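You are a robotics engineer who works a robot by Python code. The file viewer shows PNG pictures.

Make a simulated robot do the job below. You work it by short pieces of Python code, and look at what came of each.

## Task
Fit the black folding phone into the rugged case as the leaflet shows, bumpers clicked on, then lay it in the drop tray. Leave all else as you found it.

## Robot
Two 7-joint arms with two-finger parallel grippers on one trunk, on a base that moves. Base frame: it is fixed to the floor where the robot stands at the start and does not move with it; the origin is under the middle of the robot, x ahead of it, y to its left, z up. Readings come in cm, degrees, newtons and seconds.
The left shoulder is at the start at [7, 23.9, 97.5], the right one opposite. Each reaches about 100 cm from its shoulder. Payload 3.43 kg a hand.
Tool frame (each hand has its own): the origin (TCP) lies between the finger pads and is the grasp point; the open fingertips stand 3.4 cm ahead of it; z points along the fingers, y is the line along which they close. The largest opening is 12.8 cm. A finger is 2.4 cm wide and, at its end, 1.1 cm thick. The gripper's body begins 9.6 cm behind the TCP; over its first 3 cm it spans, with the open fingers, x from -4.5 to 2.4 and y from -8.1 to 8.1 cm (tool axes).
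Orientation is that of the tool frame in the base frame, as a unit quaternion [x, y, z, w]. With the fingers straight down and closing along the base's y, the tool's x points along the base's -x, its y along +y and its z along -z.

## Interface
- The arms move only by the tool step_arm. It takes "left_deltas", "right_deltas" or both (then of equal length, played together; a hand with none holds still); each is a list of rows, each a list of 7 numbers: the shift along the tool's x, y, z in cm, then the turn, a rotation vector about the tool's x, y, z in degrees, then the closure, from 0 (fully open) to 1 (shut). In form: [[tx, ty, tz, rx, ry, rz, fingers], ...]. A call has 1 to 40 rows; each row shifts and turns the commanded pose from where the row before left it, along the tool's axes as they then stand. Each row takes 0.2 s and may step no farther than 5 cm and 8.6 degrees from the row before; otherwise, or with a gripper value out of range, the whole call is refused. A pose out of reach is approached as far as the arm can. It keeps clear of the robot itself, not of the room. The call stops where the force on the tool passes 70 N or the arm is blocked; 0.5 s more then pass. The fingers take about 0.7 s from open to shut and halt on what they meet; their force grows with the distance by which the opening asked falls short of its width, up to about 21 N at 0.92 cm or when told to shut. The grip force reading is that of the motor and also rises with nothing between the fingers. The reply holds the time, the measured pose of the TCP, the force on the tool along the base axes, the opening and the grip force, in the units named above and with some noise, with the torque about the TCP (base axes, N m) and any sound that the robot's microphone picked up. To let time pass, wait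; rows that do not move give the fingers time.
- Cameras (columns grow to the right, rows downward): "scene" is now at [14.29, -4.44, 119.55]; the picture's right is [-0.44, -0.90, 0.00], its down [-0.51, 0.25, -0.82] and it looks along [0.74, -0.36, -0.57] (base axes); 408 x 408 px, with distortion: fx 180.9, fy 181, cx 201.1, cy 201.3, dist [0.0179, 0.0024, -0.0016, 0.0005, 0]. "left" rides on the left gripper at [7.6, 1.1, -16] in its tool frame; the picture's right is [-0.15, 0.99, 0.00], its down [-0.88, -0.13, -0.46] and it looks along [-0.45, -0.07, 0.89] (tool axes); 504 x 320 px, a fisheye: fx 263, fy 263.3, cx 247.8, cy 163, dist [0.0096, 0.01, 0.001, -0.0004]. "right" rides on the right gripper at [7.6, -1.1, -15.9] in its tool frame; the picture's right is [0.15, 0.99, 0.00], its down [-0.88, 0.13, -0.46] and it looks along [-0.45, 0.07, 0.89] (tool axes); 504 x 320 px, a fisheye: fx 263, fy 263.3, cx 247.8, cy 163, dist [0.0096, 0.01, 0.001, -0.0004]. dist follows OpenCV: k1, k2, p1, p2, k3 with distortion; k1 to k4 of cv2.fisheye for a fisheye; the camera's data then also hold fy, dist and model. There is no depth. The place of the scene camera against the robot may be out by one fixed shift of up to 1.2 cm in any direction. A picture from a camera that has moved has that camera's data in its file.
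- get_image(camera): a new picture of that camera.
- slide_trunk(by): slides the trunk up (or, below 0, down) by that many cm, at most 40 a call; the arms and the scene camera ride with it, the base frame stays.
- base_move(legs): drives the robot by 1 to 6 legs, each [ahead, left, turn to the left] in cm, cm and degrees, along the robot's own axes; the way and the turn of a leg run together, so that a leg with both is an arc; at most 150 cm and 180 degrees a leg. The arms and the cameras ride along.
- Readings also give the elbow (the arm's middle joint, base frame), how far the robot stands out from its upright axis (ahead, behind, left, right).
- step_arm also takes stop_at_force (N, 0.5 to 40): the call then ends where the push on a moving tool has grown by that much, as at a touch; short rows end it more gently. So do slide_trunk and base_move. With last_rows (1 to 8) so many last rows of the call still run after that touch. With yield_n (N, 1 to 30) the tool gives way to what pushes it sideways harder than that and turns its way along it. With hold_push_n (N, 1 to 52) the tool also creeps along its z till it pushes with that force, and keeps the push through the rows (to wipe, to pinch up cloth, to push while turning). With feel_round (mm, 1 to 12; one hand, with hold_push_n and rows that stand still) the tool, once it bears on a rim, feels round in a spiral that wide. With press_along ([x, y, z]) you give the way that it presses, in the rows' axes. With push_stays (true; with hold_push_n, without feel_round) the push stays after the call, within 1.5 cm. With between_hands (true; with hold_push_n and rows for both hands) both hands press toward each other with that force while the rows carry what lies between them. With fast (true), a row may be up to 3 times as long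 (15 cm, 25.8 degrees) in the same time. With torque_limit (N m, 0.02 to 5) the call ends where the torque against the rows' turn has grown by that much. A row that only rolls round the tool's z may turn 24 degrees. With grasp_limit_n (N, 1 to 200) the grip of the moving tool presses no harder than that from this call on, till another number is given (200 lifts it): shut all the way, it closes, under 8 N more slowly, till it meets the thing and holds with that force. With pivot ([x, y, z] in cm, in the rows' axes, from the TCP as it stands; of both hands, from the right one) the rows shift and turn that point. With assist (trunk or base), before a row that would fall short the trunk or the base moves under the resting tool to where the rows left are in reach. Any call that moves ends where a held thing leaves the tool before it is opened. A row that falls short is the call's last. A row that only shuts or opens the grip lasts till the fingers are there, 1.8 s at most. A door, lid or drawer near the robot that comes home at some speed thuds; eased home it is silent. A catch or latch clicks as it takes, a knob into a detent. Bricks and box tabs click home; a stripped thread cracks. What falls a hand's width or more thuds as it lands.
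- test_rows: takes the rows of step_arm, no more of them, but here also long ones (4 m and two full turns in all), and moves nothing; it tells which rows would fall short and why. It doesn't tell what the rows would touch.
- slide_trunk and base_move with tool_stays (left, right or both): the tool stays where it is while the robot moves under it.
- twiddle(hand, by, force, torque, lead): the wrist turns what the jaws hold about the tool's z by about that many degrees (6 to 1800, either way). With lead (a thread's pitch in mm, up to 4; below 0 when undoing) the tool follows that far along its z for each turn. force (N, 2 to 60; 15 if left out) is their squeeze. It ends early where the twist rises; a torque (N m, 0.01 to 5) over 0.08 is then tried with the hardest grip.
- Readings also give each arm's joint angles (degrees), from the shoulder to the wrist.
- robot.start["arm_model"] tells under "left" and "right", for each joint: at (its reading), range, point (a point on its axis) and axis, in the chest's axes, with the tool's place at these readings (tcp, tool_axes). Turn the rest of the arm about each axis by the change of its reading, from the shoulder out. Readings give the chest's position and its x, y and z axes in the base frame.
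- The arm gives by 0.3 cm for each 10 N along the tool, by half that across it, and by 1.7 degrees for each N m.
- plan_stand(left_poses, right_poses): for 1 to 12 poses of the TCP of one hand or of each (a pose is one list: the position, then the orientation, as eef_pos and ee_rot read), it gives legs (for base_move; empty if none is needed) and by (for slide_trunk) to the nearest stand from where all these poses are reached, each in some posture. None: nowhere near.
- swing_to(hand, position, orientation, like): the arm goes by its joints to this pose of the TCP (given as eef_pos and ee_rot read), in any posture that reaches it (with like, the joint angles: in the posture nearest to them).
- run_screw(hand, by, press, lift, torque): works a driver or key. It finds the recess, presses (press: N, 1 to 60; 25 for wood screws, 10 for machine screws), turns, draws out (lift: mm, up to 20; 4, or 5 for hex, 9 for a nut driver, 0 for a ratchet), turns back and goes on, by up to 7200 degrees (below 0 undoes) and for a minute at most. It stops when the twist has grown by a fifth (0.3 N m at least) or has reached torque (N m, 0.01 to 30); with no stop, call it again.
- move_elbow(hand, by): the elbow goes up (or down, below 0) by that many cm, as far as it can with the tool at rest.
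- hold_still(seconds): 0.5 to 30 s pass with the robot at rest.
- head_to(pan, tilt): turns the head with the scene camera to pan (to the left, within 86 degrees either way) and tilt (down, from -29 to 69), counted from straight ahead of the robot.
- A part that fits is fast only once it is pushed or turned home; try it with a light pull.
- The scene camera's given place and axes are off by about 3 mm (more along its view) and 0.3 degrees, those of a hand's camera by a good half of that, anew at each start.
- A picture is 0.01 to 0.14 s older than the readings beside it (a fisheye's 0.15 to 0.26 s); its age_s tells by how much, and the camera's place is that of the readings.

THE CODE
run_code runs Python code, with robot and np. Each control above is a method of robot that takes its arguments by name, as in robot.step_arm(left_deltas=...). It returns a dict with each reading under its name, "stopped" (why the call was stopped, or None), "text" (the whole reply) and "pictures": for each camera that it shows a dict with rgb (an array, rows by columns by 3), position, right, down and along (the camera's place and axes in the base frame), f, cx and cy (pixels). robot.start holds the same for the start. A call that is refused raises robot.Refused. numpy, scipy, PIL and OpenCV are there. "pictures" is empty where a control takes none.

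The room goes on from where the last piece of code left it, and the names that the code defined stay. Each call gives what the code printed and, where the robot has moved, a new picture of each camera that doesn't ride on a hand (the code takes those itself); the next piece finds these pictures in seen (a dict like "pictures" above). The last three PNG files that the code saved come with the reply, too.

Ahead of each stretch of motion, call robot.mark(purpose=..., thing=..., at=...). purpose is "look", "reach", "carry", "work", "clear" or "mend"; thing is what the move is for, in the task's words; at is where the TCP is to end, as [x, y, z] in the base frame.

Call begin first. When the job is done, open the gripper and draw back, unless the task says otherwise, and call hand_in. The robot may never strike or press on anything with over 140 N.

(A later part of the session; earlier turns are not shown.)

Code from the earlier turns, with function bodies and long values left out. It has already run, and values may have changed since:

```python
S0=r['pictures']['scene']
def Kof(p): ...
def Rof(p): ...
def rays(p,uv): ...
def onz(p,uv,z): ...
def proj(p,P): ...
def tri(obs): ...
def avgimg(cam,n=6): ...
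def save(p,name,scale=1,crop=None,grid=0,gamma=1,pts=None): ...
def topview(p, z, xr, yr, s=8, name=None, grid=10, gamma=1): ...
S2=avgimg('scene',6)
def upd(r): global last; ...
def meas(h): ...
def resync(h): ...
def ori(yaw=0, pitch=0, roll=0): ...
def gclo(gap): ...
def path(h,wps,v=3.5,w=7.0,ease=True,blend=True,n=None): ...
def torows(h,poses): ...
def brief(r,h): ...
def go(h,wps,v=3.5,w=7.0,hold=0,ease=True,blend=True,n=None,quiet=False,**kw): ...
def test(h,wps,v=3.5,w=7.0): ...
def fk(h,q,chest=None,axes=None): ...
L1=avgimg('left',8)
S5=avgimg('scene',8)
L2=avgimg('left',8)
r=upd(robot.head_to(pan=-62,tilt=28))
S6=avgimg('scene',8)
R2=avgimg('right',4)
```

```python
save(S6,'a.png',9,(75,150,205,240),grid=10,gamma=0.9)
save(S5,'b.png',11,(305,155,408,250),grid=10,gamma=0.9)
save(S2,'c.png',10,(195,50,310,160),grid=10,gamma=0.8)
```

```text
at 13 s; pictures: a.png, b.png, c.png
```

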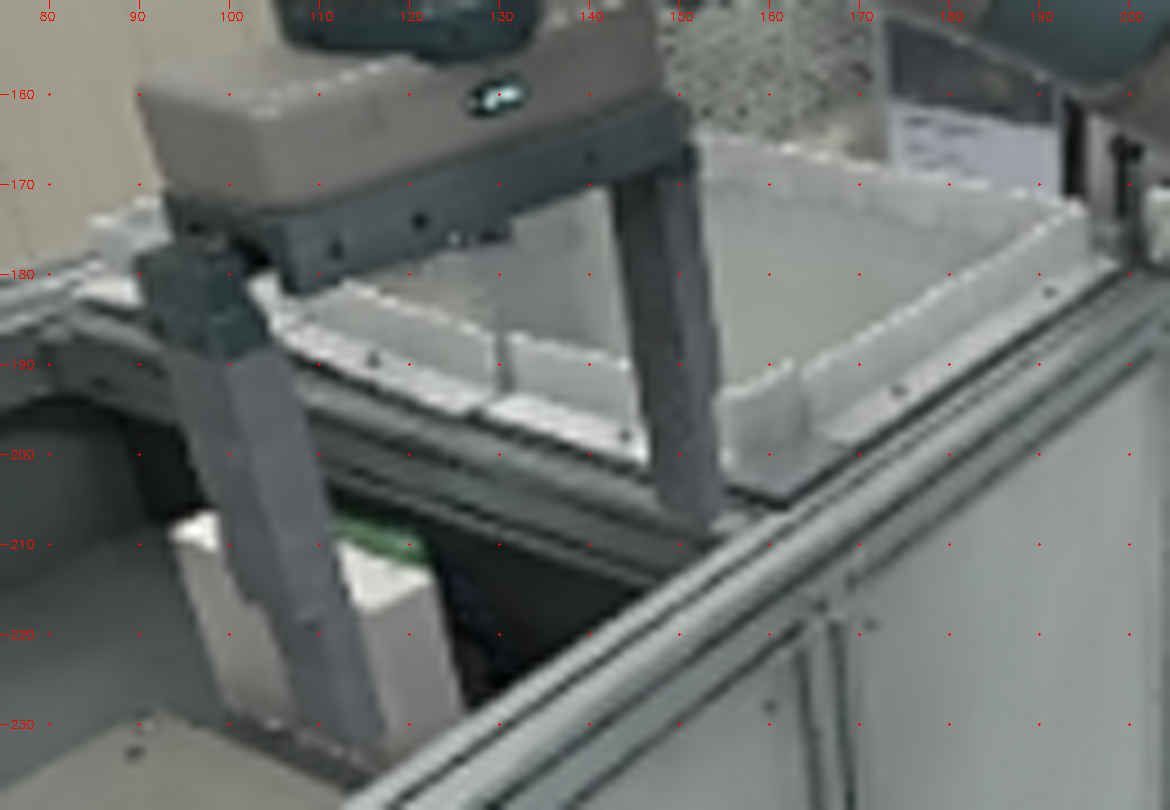

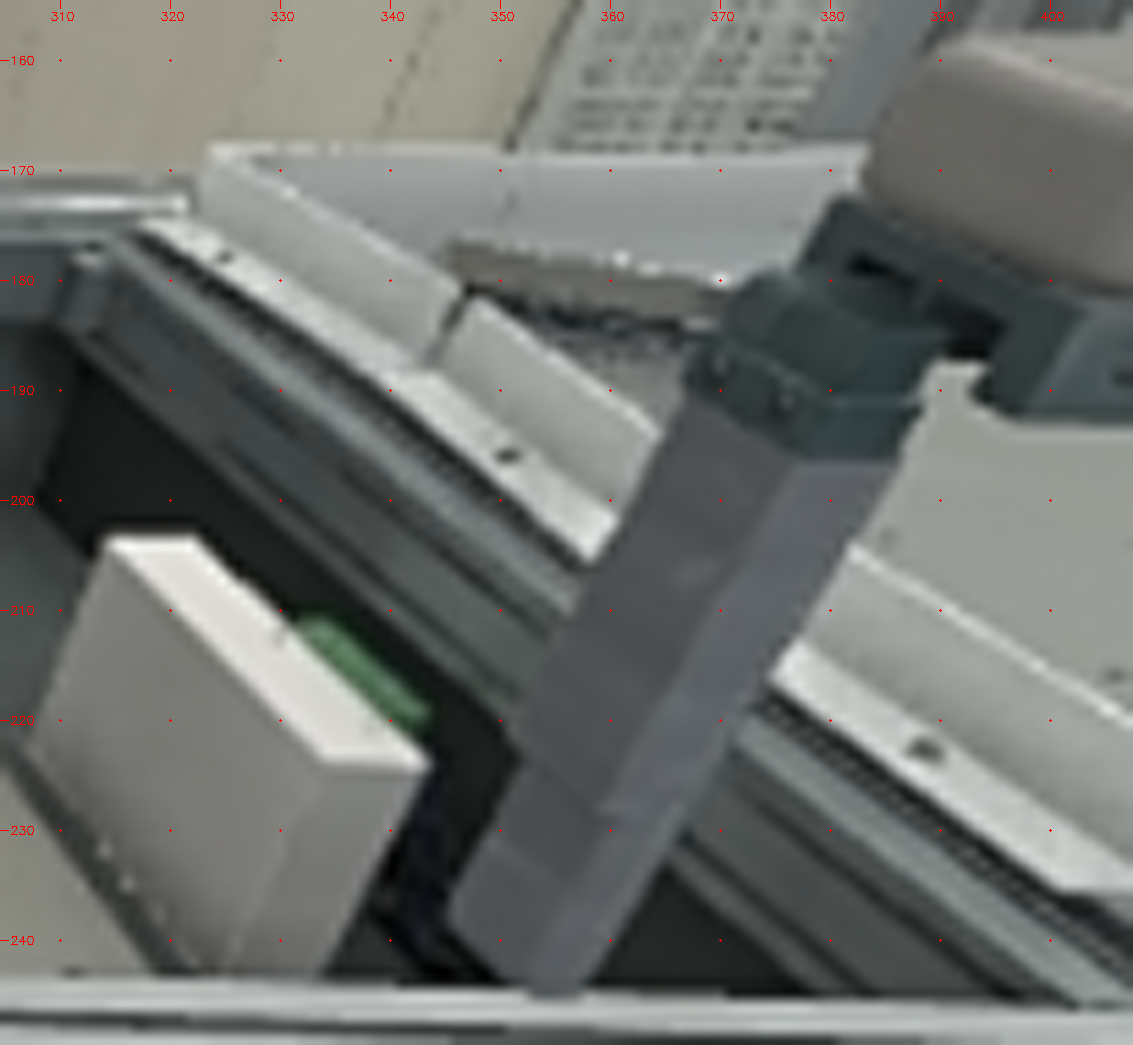

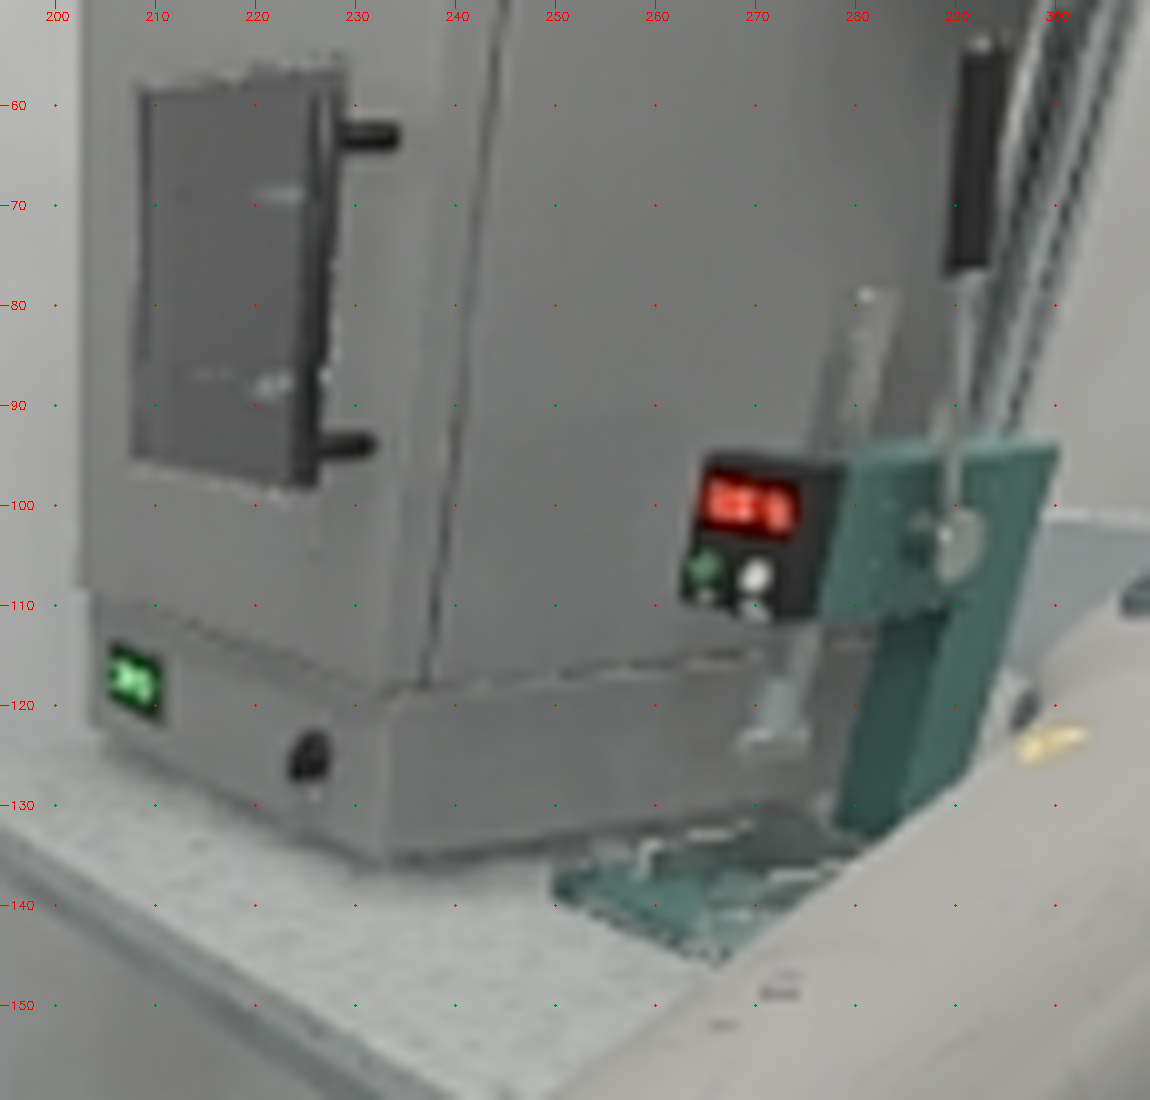

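```python
save(S6,'a.png',9,(150,20,270,130),grid=10,gamma=0.8)
topview(S5,81,(70,140),(-180,-80),10,'b.png')
topview(S6,81,(70,140),(-180,-80),10,'c.png')
print(tri([(S5,(324,168)),(S6,(86,174))]),tri([(S5,(350.5,196)),(S6,(116,189.5))]),tri([(S5,(388.5,222.5)),(S6,(144,198))]))
```

```text
(array([ 151.7 , -129.82,   81.53]), [array([ 0.1, -0.2]), array([0.1, 0.2])]) (array([ 118.63, -127.96,   79.79]), [array([ 0.2, -0.6]), array([0.1, 0.5])]) (array([  97.5 , -128.95,   80.27]), [array([ 0.3, -0.6]), array([0.1, 0.5])])
at 13 s; pictures: a.png, b.png, c.png
```

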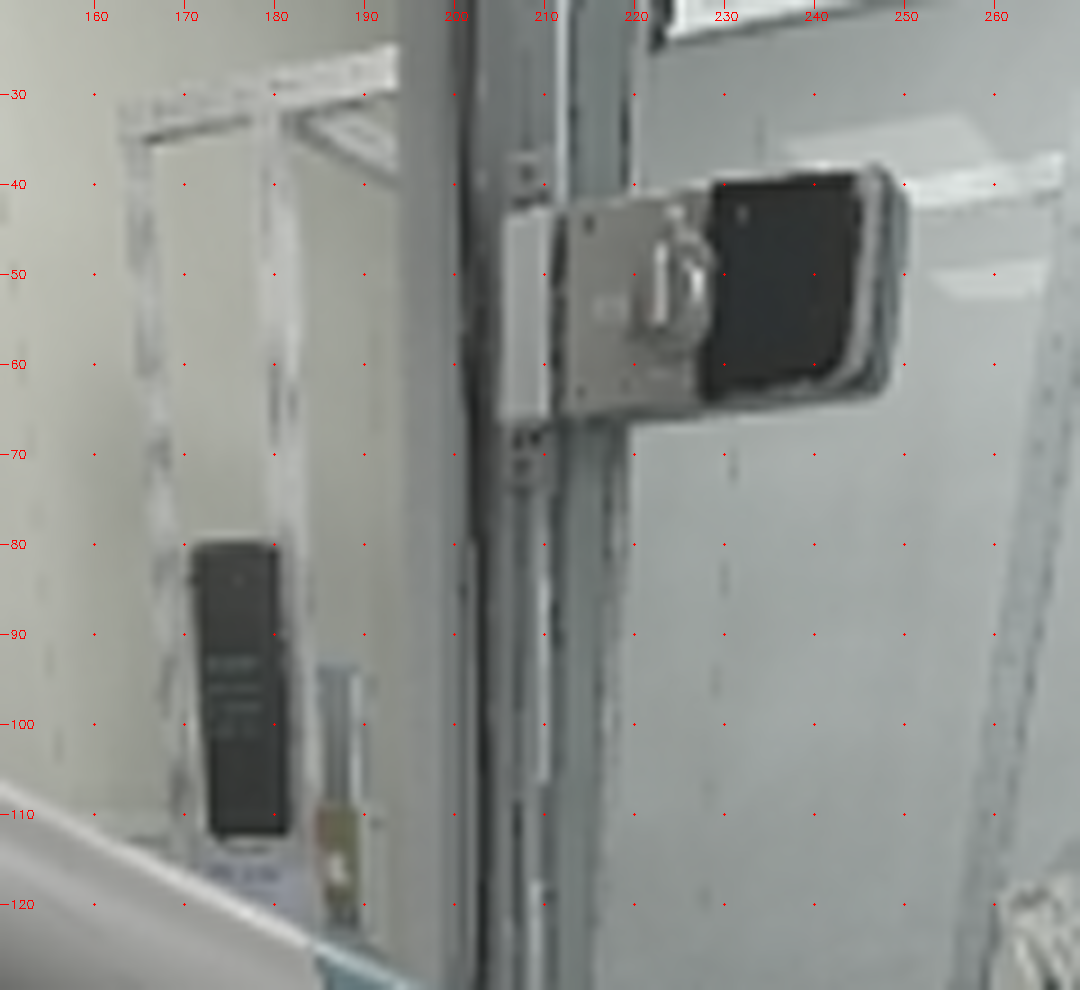

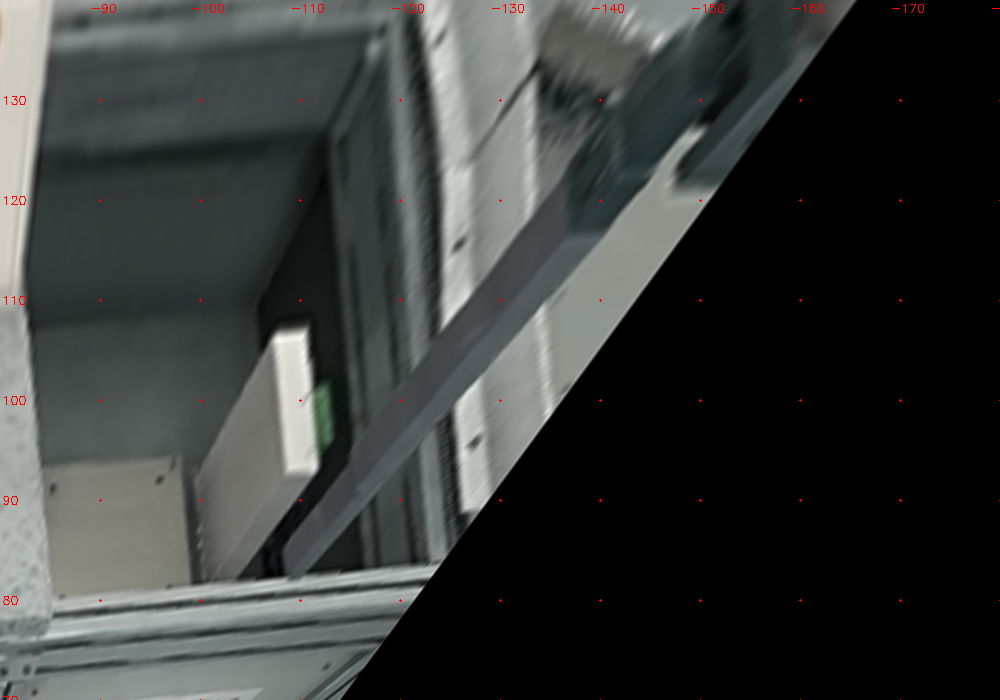

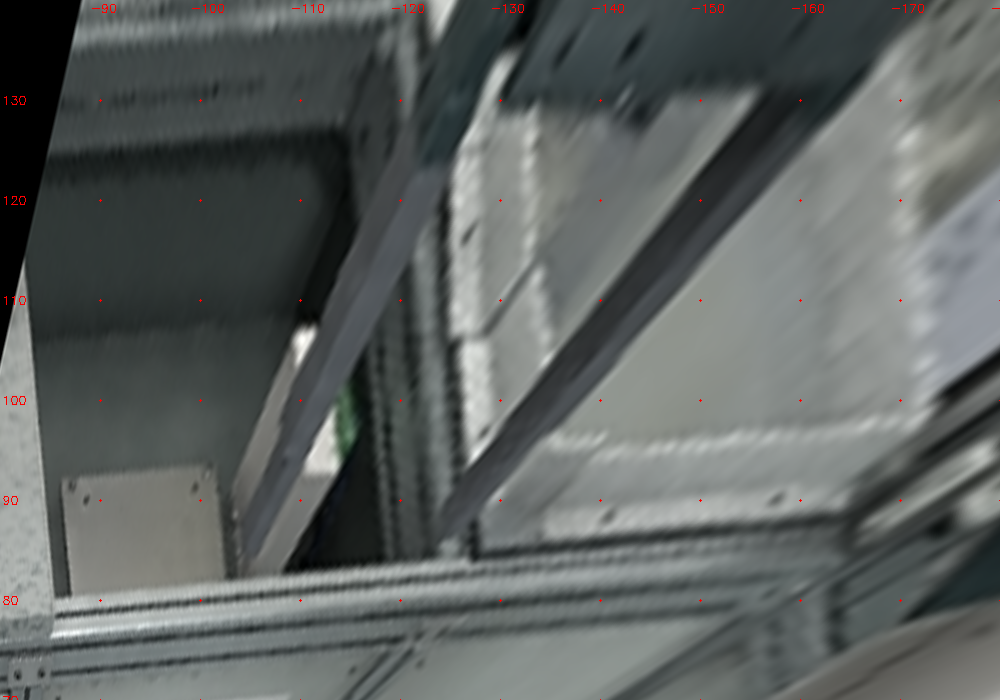

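```python
save(L2,'a.png',6,(245,30,460,150),grid=10,gamma=0.7)
save(L2,'b.png',7,(150,140,330,240),grid=10,gamma=0.8)
save(L2,'c.png',7,(0,70,130,220),grid=10,gamma=0.6)
```

```text
at 13 s; pictures: a.png, b.png, c.png
```

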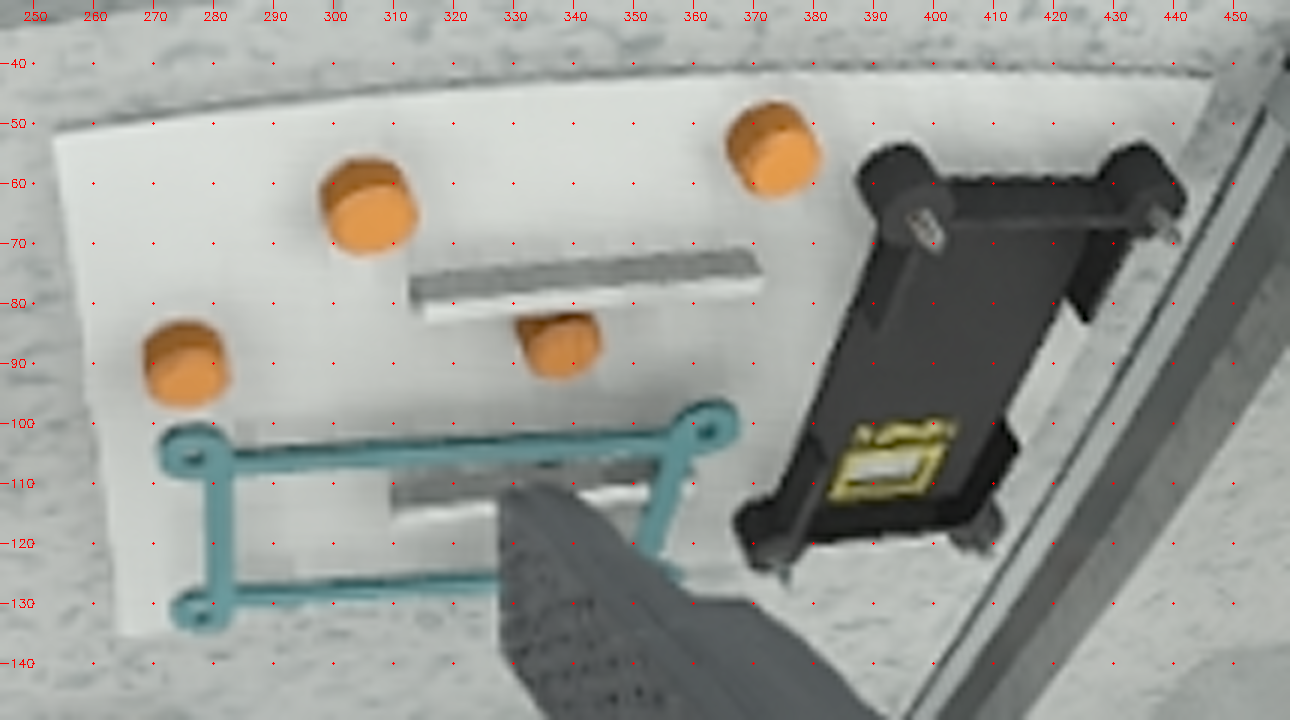

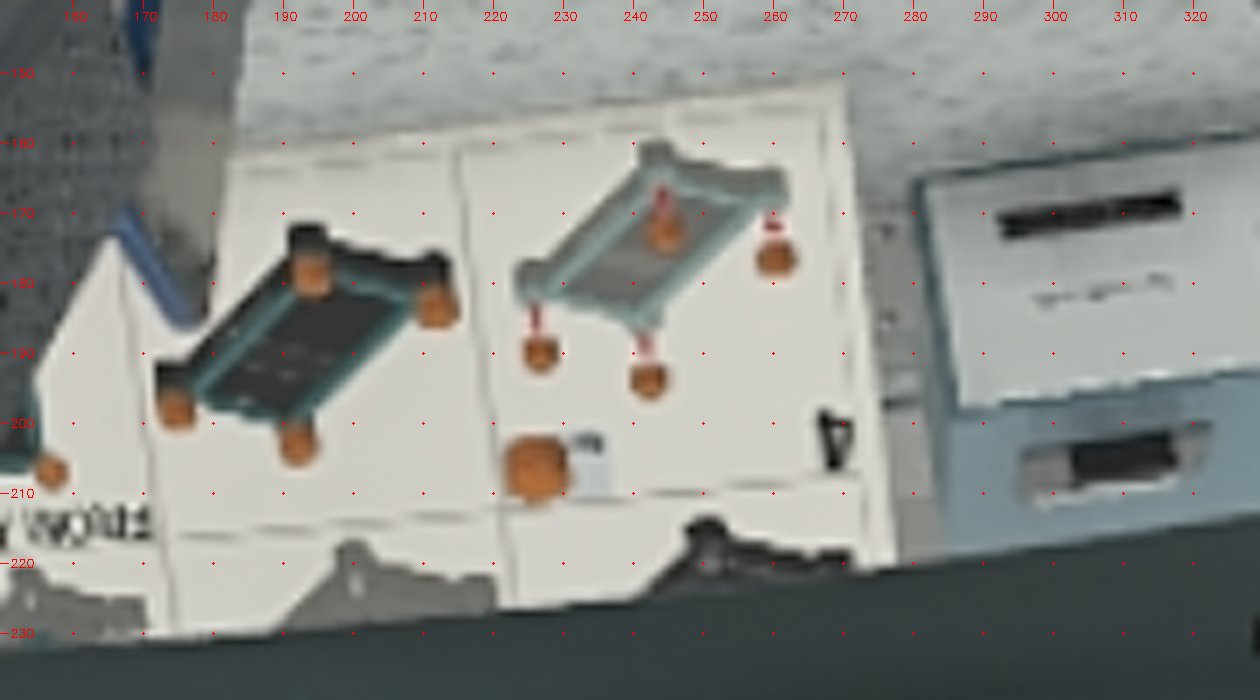

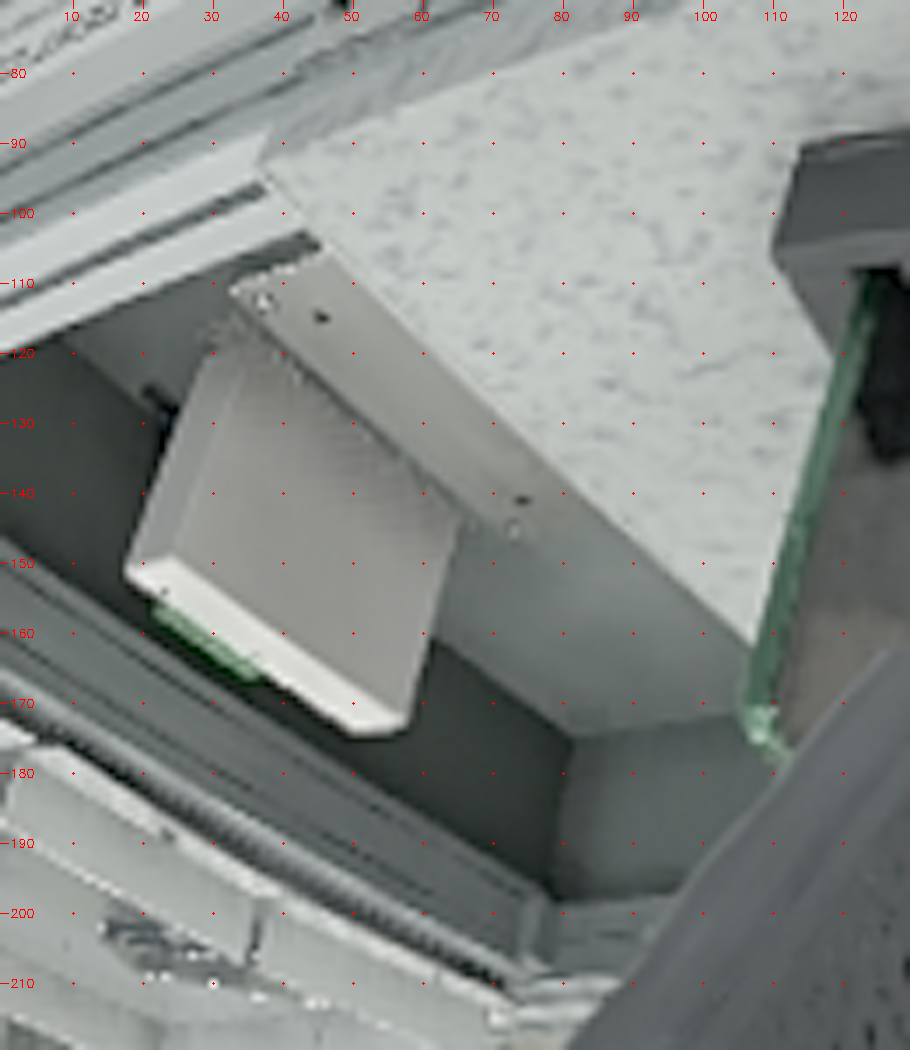

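```python
print(tri([(S5,(370,180)),(L2,(18.5,206.5))]),tri([(S5,(361,178)),(L2,(24,209))]))
robot.mark(purpose='reach',thing='black folding phone',at=[70,-50,117])
r=upd(robot.slide_trunk(by=15))
print(r['text']);resync('left');resync('right')
S7=avgimg('scene',8);L3=avgimg('left',8)
save(S7,'a.png',3,grid=20);save(L3,'b.png',2.5,grid=20);save(S7,'c.png',9,(75,170,205,270),grid=10,gamma=0.9)
```

```text
(array([ 127.87, -139.77,   83.28]), [array([-0.3,  1.6]), array([0.1, 2. ])]) (array([ 126.94, -134.83,   84.59]), [array([-0.2,  1.4]), array([0.1, 1.8])])
clock: 16.0
left_eef_pos: [70.05, -49.66, 116.78]
left_ee_rot: [-0.044, 0.953, 0.013, 0.301]
left_ft_force: [0.0, -0.5, 0.1]
left_torque: [0.02, 0.0, -0.03]
left_finger_gap: 12.77
left_grip_force: 0.0
left_joint angles: [120.3, 40.8, -80.9, 128.8, 90.8, -96.6, 87.7]
left_elbow: [51.45, -17.96, 130.49]
right_eef_pos: [69.91, -104.2, 111.12]
right_ee_rot: [-0.047, 0.999, -0.001, -0.001]
right_ft_force: [0.1, 0.3, 0.3]
right_torque: [0.01, 0.01, 0.0]
right_finger_gap: 12.8
right_grip_force: 0.0
right_joint angles: [107.0, 64.7, -73.3, 114.8, -68.4, 115.2, -124.0]
right_elbow: [52.62, -128.97, 119.73]
trunk travel left (down, up): [-60.5, 33.5]
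robot x, y, heading: [19.92, -70.31, 5.6]
stands out: [54.9, 29.9, 56.7, 69.3]
chest position: [20.1, -70.54, 112.44]
chest axes: [[0.9956, 0.0941, -0.0034], [-0.0941, 0.9956, 0.0007], [0.0034, -0.0004, 1.0]]
head pan, tilt: [-61.9, 27.9]
at 16 s; pictures: scene, a.png, b.png, c.png
```

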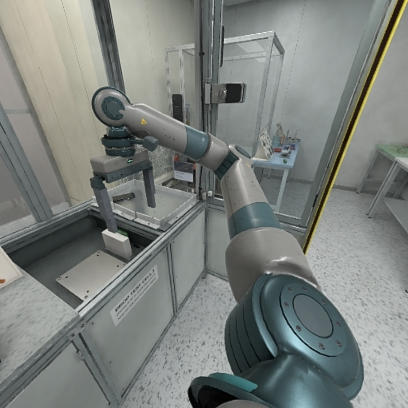

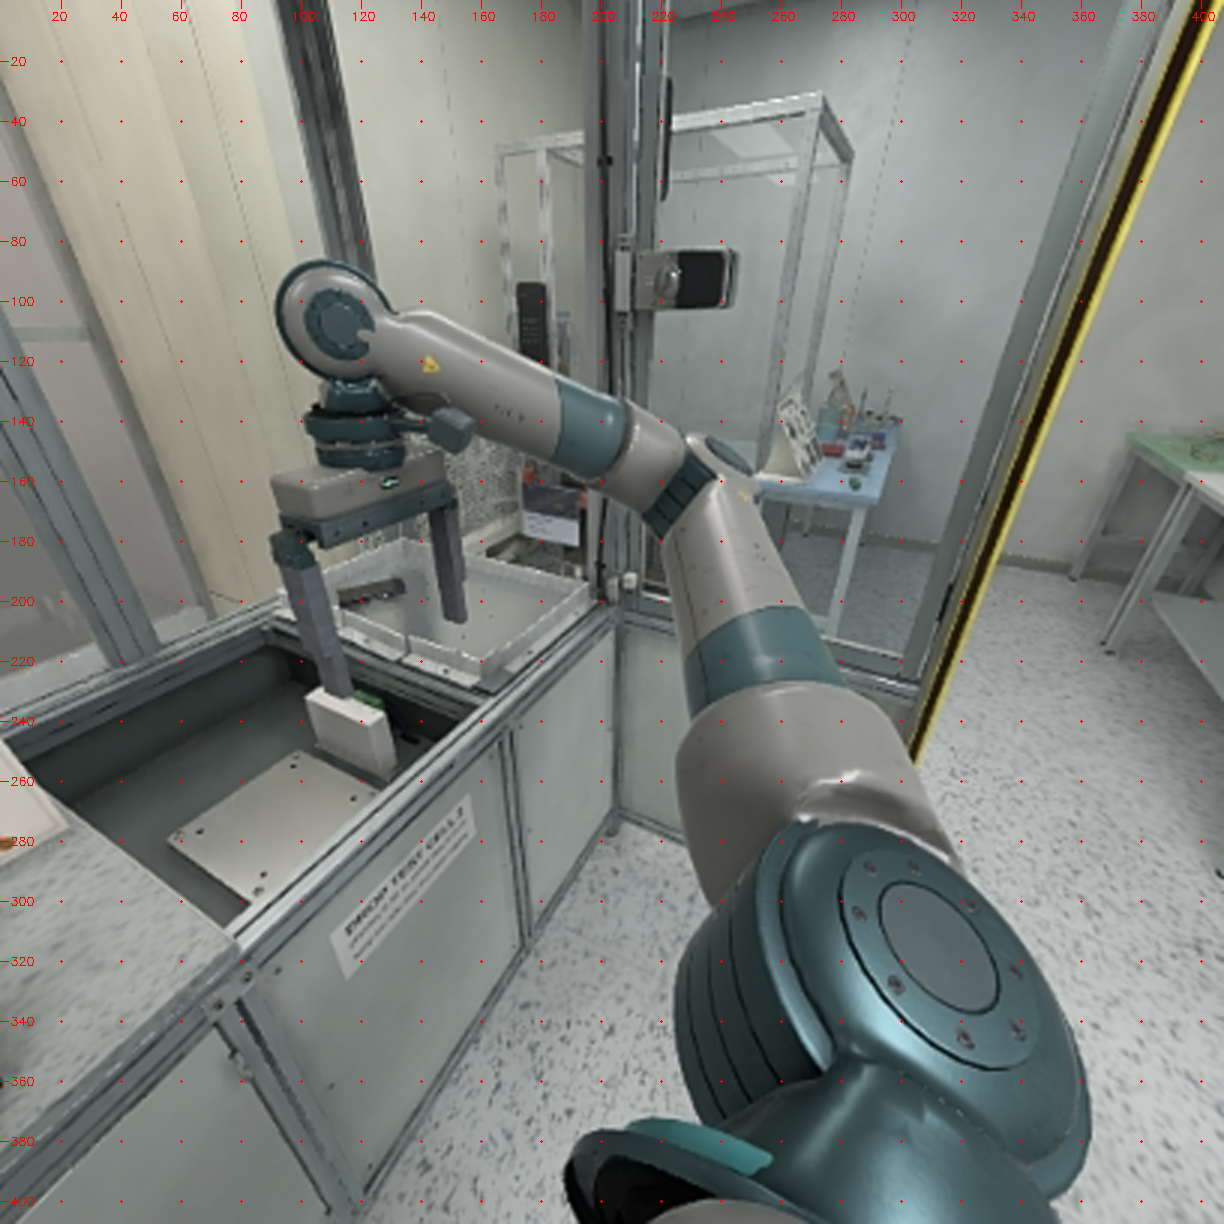

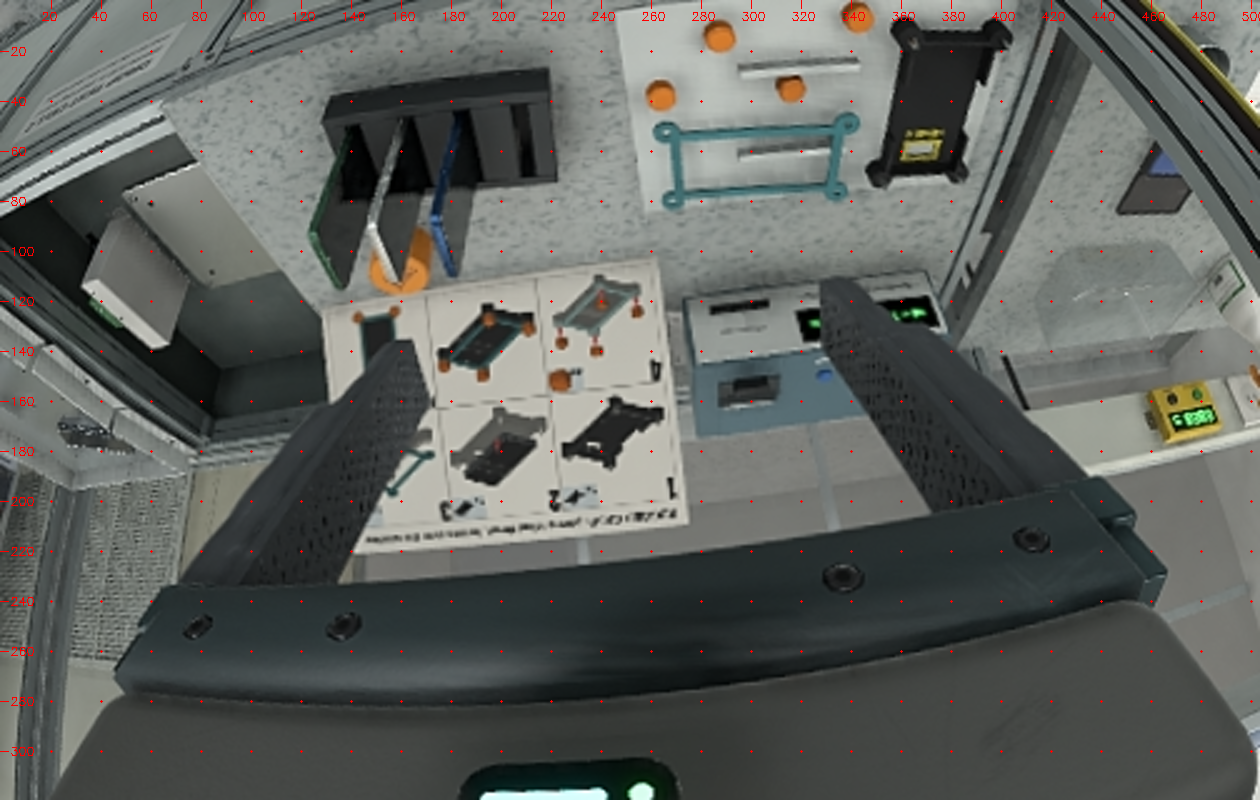

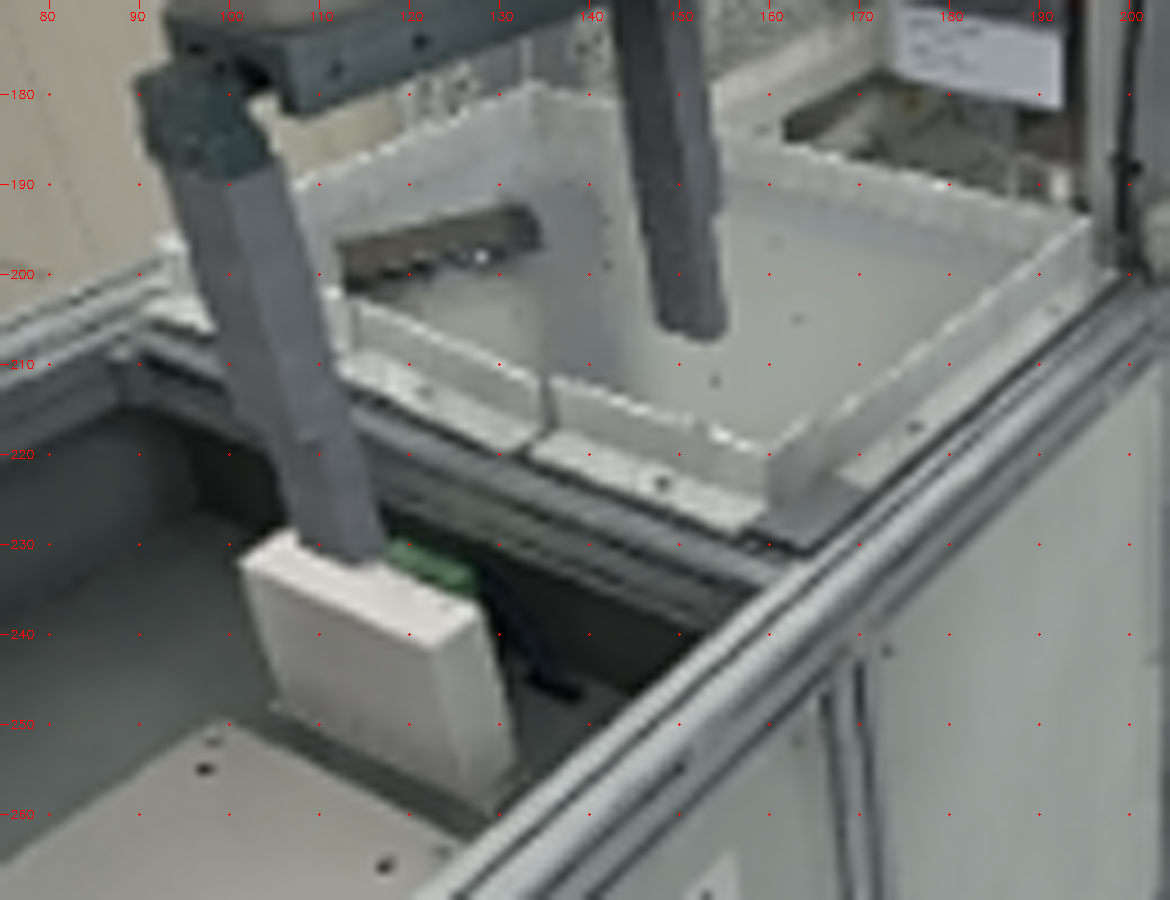

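```python
save(L3,'a.png',13,(0,140,85,205),grid=10,gamma=0.8)
print('screws',tri([(S5,(350.5,196)),(S6,(116,189.5)),(S7,(122,213))]),tri([(S5,(388.5,222.5)),(S6,(144,198)),(S7,(148.2,223.3))]),tri([(S6,(174.3,193)),(S7,(176.2,217))]),tri([(S6,(191,182)),(S7,(191.7,204))]))
print('tray top corners',onz(S7,[(133,179),(195.5,194),(160,219.5),(93,196.5)],84))
print('floor corner',onz(S7,[(205,278),(225,282)],0),onz(S6,[(205,265),(224,267)],0),tri([(S7,(204,277)),(S6,(204,264.5)),(S0,(320,217))]))
print('wall rail',tri([(S7,(306,228)),(S6,(314,204.5))]),tri([(S7,(222,93)),(S6,(224.5,51))]))
print('phone',onz(S7,[(133,192.3),(134.5,196),(112.5,196.5)],81),onz(S5,[(345,177),(372,181),(369,183.5)],81))
topview(S7,81,(100,160),(-175,-115),14,'b.png',grid=5)
topview(L3,81,(100,160),(-175,-115),14,'c.png',grid=5);
```

```text
screws (array([ 120.12, -128.92,   79.1 ]), [array([ 0.1, -0.7]), array([0.3, 0.4]), array([-0. ,  0.1])]) (array([  98.31, -129.6 ,   79.82]), [array([-0. , -0.8]), array([0.2, 0.4]), array([0.1, 0.1])]) (array([  90.06, -142.64,   79.82]), [array([ 0., -0.]), array([-0.,  0.])]) (array([  91.44, -159.37,   80.11]), [array([ 0., -0.]), array([-0.,  0.])])
tray top corners [[ 149.45 -160.87   84.  ]
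 [  93.14 -166.12   84.  ]
 [  90.98 -131.48   84.  ]
 [ 144.86 -126.84   84.  ]]
floor corner [[  88.46 -172.38    0.  ]
 [  71.84 -178.55    0.  ]] [[  89.09 -173.09    0.  ]
 [  74.6  -180.17    0.  ]] (array([  87.37, -169.39,    4.81]), [array([0.3, 0.2]), array([0.4, 0.1]), array([-0.6, -0.4])])
wall rail (array([  27.61, -179.83,   74.98]), [array([0., 0.]), array([-0., -0.])]) (array([  77.13, -166.07,  140.26]), [array([0.2, 0. ]), array([-0.2,  0. ])])
phone [[ 134.94 -148.81   81.  ]
 [ 129.25 -145.56   81.  ]
 [ 140.79 -136.86   81.  ]] [[ 138.81 -135.22   81.  ]
 [ 134.51 -145.76   81.  ]
 [ 130.96 -142.27   81.  ]]
at 16 s; pictures: a.png, b.png, c.png
```

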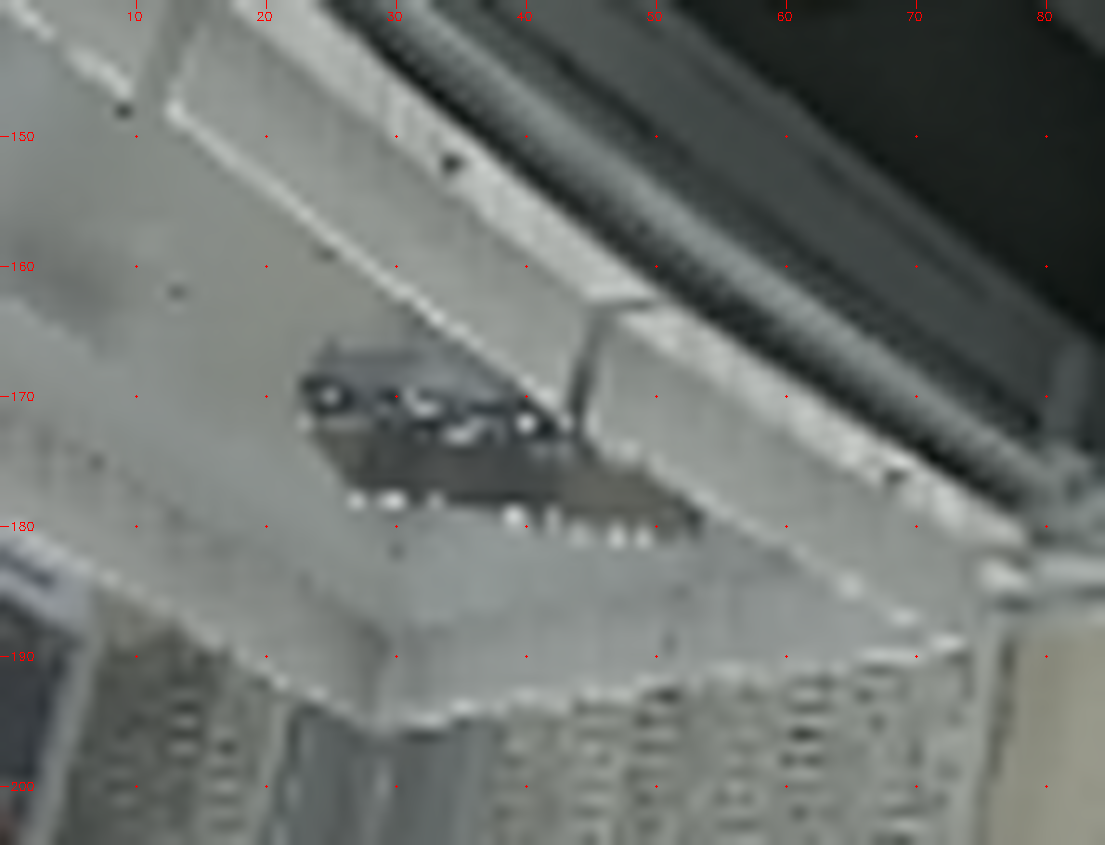

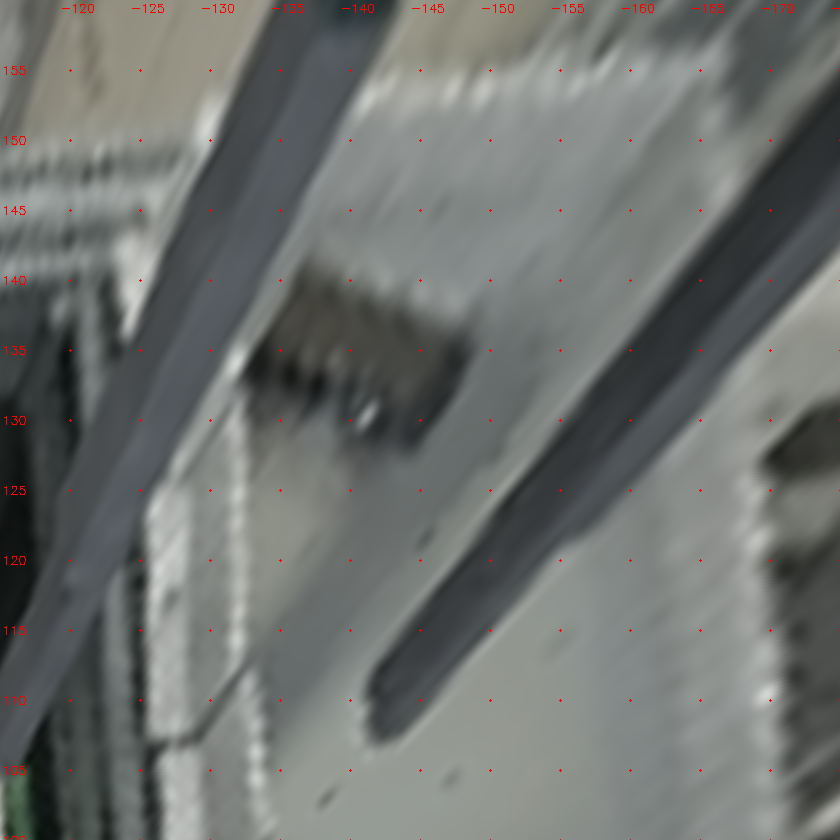

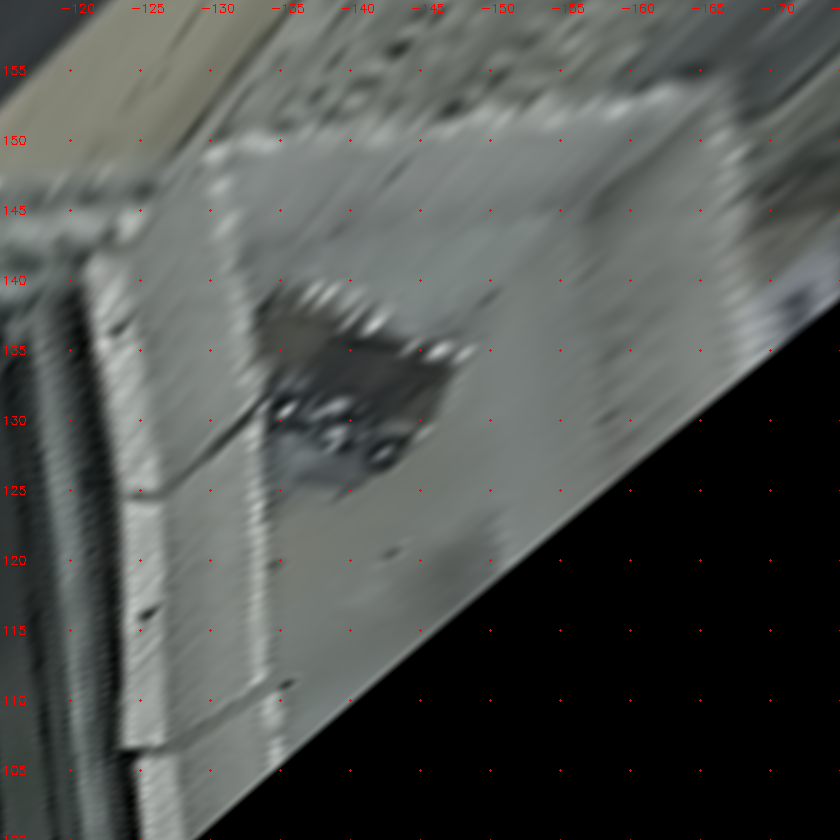

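```python
save(L3,'a.png',6,(240,0,450,110),grid=10,gamma=0.7)
topview(L2,81.2,(70,115),(-52,0),22,'b.png',grid=5,gamma=.7)
topview(L3,81.2,(70,115),(-52,0),22,'c.png',grid=5,gamma=.7);
```

```text
at 16 s; pictures: a.png, b.png, c.png
```

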